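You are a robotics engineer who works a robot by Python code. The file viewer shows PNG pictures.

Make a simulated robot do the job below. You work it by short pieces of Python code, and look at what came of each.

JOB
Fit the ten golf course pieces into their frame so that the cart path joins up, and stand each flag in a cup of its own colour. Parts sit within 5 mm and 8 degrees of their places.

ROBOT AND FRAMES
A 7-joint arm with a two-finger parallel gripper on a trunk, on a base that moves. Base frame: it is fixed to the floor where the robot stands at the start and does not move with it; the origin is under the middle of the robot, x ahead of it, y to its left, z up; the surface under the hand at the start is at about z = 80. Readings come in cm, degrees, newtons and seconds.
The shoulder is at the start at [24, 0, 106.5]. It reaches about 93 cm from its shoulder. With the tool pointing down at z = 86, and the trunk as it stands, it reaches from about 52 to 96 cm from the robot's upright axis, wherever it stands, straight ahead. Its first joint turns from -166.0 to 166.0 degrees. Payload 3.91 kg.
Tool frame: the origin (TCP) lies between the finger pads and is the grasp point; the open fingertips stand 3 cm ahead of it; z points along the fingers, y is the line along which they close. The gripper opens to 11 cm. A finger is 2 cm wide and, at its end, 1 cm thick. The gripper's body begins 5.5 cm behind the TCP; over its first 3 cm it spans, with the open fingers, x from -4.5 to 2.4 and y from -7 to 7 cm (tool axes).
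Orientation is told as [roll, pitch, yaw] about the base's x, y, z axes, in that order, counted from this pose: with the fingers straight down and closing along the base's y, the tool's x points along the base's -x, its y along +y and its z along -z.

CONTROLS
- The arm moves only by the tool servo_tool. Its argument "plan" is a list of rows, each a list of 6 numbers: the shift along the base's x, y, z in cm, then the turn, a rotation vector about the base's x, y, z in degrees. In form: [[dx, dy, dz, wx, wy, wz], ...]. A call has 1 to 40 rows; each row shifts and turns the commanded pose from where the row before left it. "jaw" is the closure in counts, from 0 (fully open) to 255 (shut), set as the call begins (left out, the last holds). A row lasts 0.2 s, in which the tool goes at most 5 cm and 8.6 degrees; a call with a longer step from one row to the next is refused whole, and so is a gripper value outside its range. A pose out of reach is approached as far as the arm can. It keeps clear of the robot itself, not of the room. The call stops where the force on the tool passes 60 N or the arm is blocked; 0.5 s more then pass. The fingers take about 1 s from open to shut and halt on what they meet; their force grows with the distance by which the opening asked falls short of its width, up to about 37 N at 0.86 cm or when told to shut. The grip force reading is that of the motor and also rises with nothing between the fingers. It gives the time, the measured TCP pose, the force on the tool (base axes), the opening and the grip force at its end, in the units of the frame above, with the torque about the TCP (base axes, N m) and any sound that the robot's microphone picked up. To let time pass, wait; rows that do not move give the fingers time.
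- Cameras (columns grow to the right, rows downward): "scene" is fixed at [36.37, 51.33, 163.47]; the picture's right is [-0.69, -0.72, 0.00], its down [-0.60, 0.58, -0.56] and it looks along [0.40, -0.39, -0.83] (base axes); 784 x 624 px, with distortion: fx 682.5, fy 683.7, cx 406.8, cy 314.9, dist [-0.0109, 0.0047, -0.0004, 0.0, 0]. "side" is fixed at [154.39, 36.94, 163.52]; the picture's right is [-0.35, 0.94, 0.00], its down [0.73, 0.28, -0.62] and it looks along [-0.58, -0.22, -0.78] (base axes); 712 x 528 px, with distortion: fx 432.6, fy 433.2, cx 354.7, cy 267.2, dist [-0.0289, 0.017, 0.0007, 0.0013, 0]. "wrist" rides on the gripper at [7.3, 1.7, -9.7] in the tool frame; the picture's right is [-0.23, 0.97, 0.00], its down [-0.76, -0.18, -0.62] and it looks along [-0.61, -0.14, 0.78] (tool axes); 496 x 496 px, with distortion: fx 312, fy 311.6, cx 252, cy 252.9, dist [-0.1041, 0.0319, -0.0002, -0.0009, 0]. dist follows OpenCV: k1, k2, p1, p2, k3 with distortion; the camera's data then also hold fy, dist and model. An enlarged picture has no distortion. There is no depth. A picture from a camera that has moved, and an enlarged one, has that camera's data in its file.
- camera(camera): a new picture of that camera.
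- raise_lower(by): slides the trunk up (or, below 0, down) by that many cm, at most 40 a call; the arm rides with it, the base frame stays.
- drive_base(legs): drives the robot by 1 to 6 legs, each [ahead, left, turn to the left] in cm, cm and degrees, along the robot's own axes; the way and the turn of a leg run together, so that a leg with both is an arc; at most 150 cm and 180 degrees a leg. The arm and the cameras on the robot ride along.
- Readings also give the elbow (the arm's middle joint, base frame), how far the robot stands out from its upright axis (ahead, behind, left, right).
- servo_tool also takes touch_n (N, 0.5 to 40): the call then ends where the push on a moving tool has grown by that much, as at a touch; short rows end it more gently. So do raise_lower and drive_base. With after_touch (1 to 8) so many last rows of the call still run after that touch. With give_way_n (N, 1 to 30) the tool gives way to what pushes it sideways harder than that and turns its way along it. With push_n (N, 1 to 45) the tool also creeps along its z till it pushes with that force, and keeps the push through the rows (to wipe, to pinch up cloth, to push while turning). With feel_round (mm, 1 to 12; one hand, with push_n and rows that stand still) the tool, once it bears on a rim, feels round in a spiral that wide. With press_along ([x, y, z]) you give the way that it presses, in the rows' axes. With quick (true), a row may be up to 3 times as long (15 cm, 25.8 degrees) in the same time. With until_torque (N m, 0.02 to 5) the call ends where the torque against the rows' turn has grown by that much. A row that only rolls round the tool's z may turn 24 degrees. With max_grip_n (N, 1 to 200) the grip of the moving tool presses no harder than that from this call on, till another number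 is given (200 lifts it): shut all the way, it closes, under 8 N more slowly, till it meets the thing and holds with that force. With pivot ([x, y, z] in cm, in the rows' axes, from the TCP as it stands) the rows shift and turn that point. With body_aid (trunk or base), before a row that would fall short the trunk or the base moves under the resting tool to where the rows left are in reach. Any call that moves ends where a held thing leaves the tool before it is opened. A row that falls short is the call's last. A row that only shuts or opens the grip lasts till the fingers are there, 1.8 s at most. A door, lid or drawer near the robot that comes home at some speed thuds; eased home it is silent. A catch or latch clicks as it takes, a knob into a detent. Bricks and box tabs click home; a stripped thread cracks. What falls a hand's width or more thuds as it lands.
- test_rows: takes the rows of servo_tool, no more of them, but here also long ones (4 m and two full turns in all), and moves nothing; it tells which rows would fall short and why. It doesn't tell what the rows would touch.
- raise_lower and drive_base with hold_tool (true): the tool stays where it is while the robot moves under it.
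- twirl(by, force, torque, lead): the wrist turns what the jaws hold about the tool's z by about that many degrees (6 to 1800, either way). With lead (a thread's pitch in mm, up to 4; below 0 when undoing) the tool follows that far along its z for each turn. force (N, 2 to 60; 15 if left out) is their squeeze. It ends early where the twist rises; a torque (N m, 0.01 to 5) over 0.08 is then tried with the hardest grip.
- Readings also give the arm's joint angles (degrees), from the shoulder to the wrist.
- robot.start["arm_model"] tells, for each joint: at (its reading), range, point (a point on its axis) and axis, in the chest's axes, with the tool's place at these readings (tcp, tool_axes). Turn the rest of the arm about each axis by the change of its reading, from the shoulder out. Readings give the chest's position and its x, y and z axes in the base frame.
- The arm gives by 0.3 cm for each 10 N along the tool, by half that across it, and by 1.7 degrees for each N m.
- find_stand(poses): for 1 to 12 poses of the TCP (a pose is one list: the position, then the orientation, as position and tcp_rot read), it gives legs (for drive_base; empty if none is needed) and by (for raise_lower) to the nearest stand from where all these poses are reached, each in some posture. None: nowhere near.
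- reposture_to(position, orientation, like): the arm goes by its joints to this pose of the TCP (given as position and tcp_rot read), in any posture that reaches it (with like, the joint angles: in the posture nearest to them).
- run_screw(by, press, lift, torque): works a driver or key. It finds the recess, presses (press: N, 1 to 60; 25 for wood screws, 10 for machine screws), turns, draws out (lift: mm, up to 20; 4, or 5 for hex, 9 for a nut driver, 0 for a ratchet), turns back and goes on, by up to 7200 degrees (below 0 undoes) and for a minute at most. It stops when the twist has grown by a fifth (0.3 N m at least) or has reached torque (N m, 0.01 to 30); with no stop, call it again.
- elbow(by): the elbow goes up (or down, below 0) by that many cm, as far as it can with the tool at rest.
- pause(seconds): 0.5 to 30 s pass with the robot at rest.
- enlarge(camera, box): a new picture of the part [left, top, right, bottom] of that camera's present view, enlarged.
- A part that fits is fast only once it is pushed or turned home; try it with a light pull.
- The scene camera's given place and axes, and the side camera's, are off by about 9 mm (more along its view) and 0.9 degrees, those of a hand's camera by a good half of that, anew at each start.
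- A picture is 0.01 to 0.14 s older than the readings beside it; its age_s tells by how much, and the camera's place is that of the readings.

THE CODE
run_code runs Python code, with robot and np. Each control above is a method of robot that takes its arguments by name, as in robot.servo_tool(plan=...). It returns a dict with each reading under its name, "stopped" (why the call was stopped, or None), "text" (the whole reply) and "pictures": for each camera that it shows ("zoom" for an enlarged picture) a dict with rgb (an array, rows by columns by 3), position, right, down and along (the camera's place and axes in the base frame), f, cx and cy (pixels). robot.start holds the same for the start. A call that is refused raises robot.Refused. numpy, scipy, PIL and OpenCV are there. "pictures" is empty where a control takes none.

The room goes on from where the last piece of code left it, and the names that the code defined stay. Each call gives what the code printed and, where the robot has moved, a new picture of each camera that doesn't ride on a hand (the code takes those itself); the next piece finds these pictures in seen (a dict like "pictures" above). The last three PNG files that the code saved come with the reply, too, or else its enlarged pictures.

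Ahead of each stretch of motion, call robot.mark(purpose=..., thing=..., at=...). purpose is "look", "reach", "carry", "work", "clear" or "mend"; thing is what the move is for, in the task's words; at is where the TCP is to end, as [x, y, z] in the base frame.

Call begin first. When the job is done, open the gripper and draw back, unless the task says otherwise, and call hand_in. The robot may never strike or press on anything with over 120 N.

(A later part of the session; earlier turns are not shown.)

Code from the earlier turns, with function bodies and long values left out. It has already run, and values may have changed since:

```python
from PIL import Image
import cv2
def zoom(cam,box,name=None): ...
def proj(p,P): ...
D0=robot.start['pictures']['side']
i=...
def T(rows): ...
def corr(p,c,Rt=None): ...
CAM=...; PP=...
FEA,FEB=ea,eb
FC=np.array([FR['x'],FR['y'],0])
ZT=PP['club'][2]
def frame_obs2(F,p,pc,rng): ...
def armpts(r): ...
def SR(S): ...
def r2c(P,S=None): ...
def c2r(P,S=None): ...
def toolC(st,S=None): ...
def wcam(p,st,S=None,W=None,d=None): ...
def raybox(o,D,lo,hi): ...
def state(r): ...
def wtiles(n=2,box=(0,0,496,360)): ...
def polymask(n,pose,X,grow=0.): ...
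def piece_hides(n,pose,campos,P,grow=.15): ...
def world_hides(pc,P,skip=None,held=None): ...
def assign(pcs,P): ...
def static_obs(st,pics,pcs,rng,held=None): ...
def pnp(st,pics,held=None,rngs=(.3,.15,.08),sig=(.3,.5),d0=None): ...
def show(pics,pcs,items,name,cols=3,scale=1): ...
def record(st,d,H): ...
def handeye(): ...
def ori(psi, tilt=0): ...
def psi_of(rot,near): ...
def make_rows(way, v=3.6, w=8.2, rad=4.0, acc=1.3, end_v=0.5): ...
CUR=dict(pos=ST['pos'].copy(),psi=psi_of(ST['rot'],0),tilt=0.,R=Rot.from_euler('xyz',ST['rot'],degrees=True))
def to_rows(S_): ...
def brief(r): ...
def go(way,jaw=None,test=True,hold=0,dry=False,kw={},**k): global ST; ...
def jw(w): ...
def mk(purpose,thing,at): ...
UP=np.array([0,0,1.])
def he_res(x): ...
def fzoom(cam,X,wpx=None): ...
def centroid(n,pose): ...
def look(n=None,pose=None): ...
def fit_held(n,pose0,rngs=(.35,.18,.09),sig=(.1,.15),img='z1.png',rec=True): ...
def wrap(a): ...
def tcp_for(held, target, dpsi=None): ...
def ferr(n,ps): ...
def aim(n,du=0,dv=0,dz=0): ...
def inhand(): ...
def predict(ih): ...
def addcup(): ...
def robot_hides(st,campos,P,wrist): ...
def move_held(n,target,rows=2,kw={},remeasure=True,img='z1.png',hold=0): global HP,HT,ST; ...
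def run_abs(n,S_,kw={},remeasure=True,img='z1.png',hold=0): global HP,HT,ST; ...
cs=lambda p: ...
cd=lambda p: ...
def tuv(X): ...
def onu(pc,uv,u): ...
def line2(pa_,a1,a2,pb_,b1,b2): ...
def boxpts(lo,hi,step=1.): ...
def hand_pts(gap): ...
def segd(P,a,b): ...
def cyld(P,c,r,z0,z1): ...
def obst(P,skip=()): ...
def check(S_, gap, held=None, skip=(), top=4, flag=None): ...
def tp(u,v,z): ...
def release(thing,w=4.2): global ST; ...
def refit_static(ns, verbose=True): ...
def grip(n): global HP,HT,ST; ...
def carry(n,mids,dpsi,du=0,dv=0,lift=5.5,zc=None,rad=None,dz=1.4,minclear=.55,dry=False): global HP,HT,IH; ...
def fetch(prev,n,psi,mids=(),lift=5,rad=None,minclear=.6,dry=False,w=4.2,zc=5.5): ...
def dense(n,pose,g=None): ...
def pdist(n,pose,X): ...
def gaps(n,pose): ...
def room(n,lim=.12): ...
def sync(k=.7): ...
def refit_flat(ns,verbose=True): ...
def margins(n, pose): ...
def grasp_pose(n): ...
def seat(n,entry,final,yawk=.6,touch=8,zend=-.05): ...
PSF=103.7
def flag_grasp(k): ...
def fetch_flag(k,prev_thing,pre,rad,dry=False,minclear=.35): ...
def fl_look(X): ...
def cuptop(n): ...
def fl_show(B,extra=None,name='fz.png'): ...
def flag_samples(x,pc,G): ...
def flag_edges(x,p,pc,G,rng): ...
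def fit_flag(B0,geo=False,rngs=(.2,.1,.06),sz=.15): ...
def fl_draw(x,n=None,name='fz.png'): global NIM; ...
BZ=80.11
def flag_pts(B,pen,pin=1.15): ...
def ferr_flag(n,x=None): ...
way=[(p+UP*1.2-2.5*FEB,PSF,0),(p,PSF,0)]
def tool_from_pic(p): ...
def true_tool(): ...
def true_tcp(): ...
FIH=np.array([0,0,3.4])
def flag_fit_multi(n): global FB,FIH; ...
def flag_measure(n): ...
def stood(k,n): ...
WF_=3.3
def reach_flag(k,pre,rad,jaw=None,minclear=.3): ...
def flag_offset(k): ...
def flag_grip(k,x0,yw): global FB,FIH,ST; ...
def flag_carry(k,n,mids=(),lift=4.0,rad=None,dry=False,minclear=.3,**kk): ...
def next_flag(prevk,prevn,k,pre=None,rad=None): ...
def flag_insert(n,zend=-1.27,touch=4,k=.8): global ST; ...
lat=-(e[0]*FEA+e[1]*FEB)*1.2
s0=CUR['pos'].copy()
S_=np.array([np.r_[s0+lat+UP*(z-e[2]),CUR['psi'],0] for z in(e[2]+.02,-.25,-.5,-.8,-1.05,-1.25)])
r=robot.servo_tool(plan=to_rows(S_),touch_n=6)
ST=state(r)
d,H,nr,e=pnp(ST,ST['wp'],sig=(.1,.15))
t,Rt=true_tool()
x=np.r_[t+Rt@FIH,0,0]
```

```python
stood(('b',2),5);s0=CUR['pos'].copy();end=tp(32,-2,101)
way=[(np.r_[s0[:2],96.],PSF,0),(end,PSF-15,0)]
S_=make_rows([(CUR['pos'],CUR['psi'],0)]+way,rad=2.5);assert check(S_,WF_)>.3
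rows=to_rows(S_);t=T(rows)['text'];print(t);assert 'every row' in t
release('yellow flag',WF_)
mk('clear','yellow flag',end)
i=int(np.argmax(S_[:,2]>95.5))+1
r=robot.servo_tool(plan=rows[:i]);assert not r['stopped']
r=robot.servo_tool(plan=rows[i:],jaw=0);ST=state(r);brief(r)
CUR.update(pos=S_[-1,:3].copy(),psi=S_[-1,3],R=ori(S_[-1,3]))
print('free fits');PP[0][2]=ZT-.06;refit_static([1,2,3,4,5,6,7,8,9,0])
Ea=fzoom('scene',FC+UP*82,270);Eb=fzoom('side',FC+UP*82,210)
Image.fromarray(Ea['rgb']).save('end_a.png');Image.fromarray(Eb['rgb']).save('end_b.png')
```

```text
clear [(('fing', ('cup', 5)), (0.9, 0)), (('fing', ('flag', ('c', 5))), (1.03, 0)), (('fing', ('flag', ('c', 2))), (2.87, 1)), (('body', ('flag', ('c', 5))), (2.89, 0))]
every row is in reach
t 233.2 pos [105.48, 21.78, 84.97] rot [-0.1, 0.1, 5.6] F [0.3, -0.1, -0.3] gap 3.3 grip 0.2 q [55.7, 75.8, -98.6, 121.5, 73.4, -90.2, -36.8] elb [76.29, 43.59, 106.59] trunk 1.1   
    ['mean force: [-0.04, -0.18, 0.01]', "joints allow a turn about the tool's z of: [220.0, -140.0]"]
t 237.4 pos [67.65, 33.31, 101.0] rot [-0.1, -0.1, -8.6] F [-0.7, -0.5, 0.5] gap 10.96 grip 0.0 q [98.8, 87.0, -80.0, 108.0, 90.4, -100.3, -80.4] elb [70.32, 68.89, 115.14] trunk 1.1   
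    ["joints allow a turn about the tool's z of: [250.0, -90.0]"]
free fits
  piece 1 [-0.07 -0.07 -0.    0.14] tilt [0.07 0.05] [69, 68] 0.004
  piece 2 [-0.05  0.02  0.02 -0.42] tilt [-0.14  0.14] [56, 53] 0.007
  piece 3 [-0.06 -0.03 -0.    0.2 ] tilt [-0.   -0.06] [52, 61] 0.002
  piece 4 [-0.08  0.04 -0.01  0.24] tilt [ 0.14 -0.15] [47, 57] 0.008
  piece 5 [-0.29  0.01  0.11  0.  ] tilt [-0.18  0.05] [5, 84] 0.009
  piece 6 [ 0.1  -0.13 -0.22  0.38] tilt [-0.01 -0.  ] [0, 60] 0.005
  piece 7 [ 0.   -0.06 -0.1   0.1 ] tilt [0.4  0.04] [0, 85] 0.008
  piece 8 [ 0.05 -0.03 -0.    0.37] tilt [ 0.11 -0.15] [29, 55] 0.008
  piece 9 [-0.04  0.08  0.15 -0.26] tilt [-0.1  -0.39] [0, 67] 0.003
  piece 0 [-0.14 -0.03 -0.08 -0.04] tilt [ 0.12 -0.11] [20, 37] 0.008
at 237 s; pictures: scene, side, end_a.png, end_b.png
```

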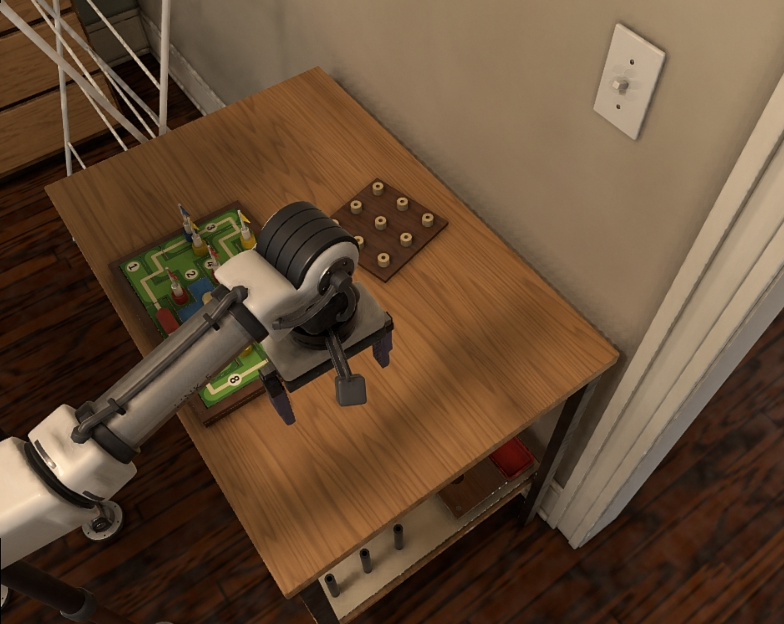

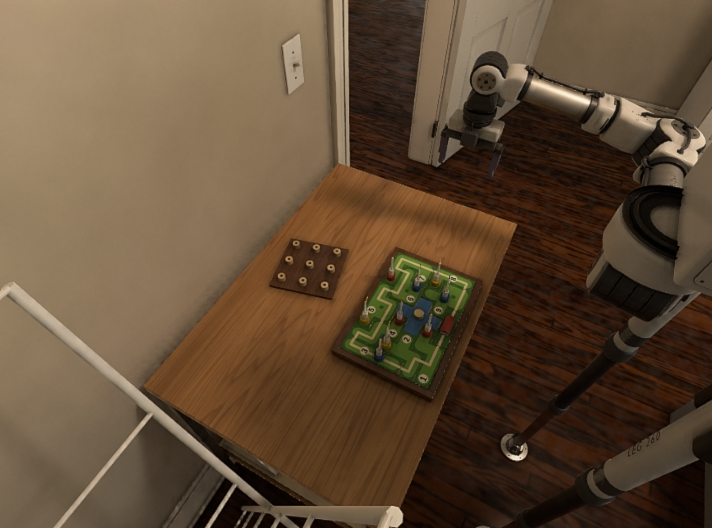

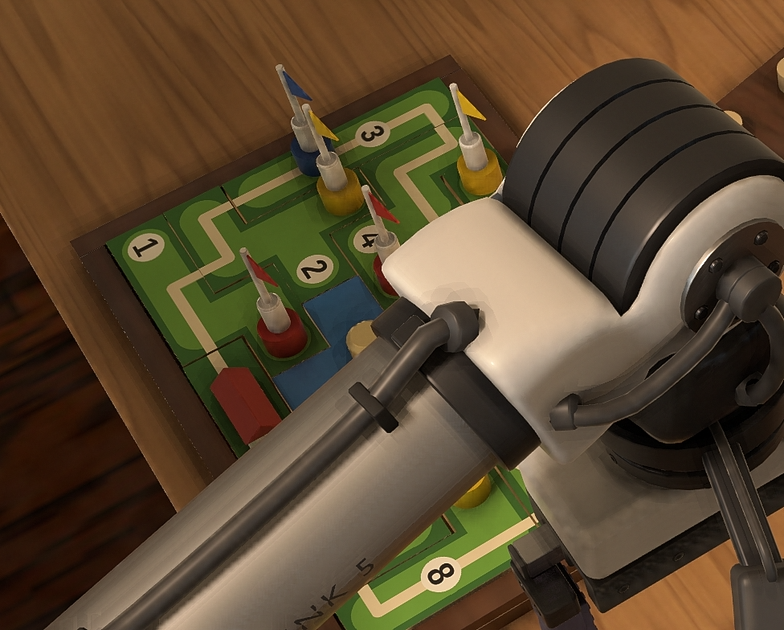

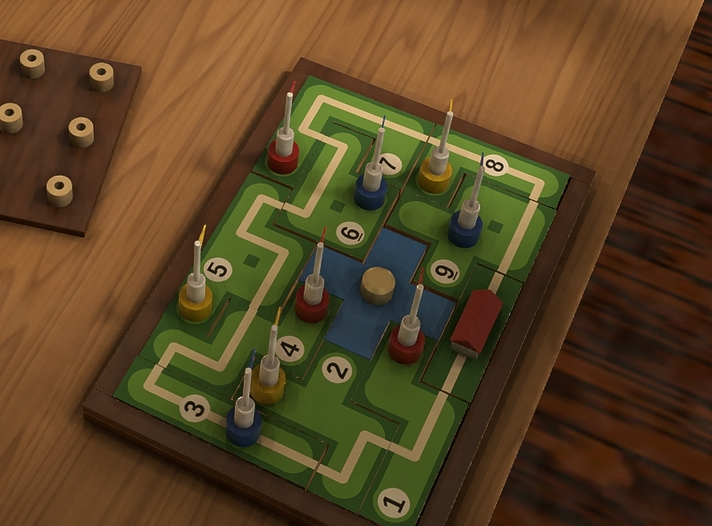

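```python
for n in(5,6,7,9):
    c=corr(D0,CAM['side'])['position'];d=PP[n][:3]-c;PP[n][:3]=c+d*(ZT-c[2])/d[2]
refit_flat([1,2,3,4,5,6,7,8,9])
a=zoom('side',[335,285,453,373]);b=zoom('side',[368,240,486,328]);c=zoom('scene',[160,190,291,294])
for p,nm,cam in((a,'end_1.png','side'),(b,'end_2.png','side'),(c,'end_3.png','scene')):
    pc=corr(p,CAM[cam]);im=np.ascontiguousarray((255*(p['rgb']/255.)**.75).astype(np.uint8))
    for n in range(1,10):
        q=proj(pc,cuptop(n)+UP*(86.24-BZ));cv2.circle(im,(int(round(q[0])),int(round(q[1]))),1,(255,0,255),-1)
    Image.fromarray(cv2.resize(im,None,fx=1.6,fy=1.6,interpolation=cv2.INTER_CUBIC)).save(nm)
```

```text
piece 1 [-0.07 -0.07  0.    0.15] [68, 67] 0.005
  piece 2 [-0.05  0.02  0.   -0.37] [58, 53] 0.008
  piece 3 [-0.06 -0.03  0.    0.19] [50, 59] 0.005
  piece 4 [-0.08  0.05  0.    0.21] [47, 57] 0.007
  piece 5 [-0.22 -0.01  0.    0.01] [4, 84] 0.008
  piece 6 [-0.05 -0.08  0.    0.42] [0, 62] 0.006
  piece 7 [-0.06 -0.02  0.    0.38] [0, 84] 0.01
  piece 8 [ 0.05 -0.03  0.    0.39] [29, 55] 0.009
  piece 9 [ 0.07  0.07  0.   -0.36] [0, 67] 0.006
at 237 s; pictures: end_1.png, end_2.png, end_3.png
```

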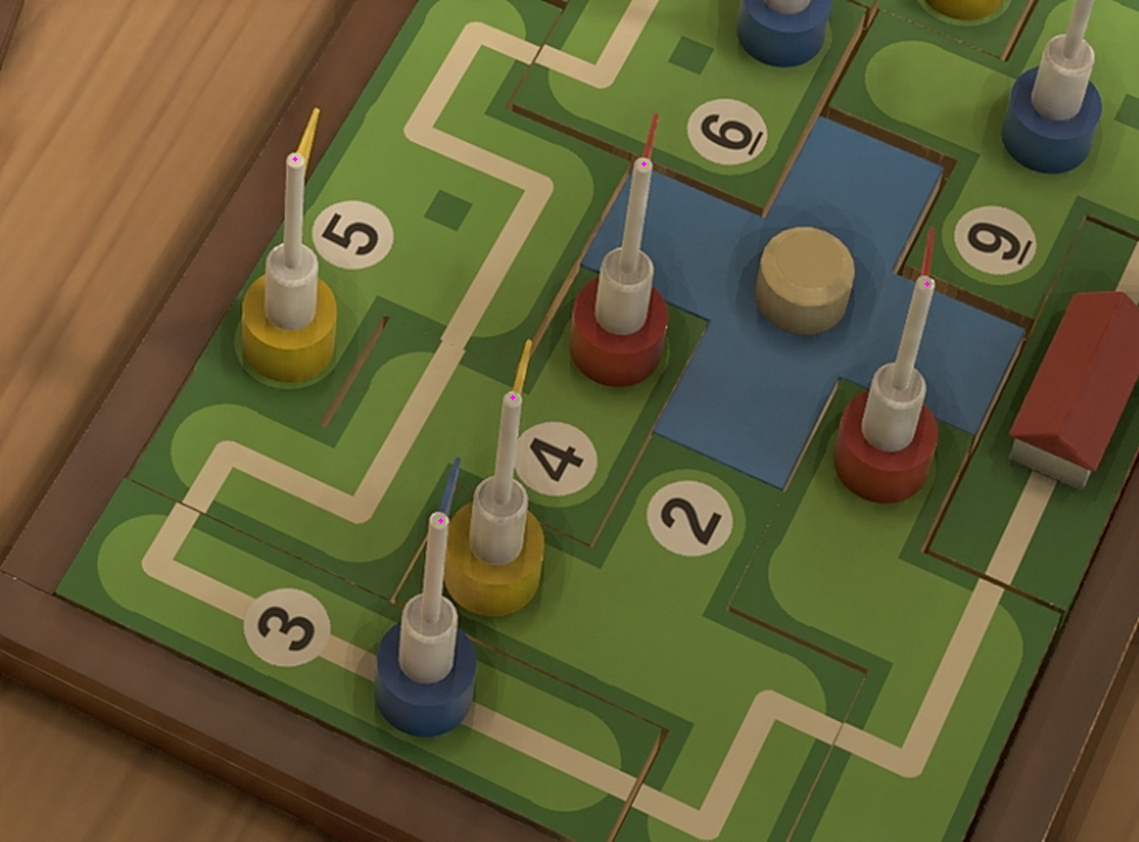

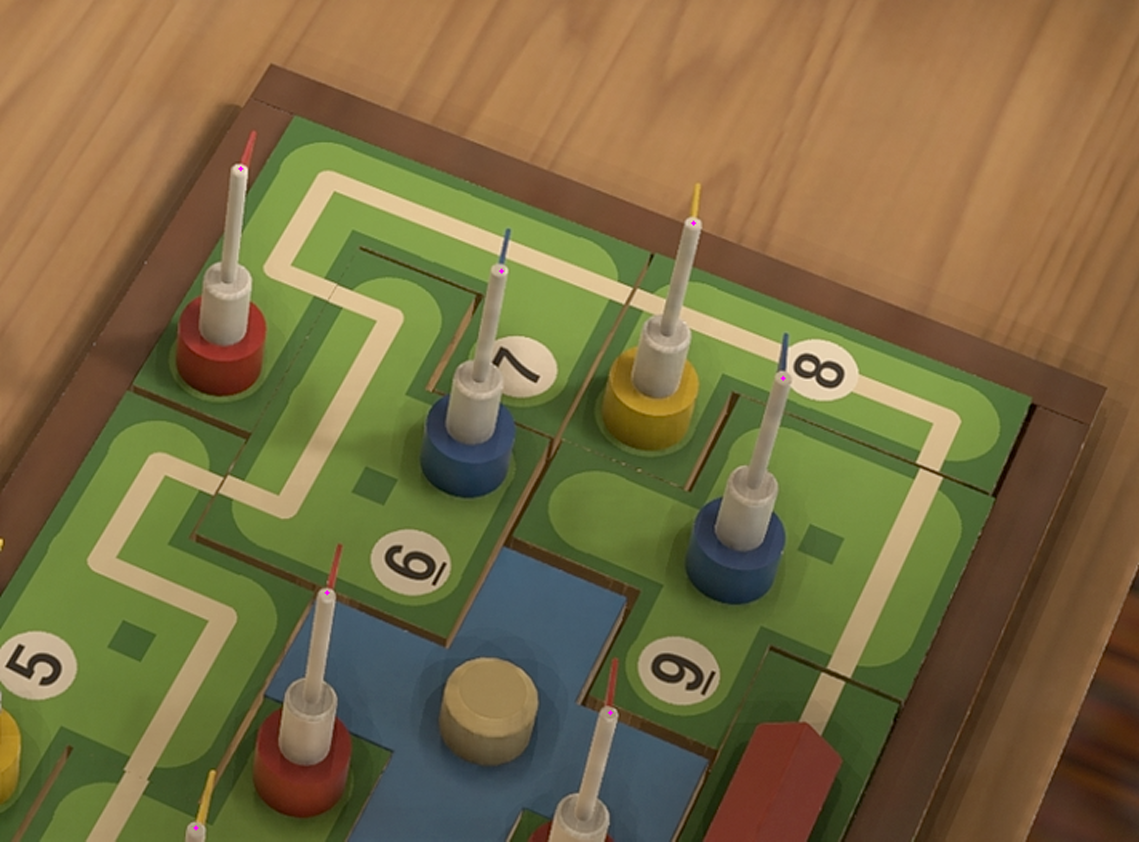

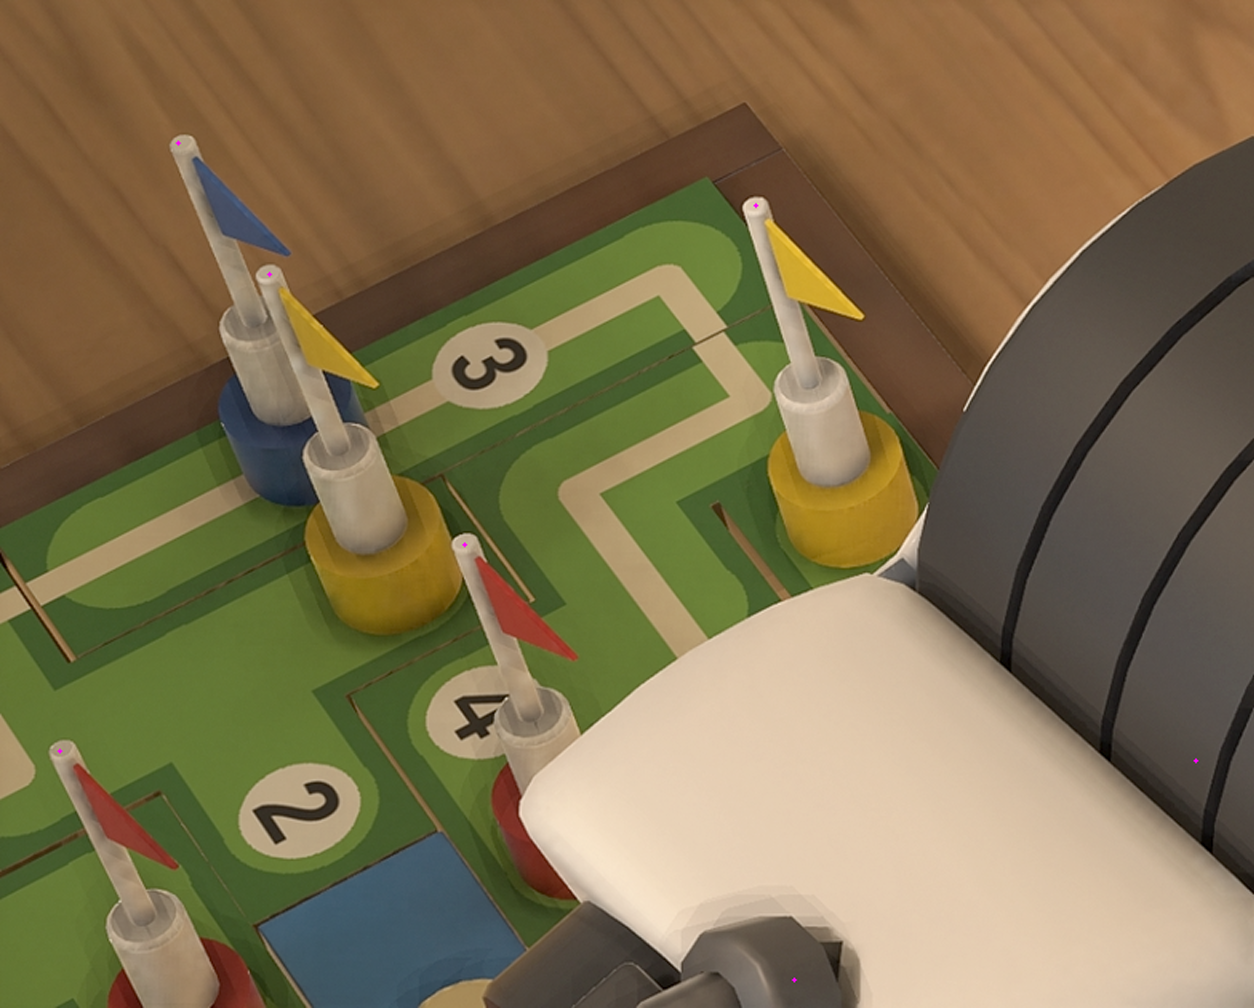

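Request:
hand_in()

```text
Handed in.
```

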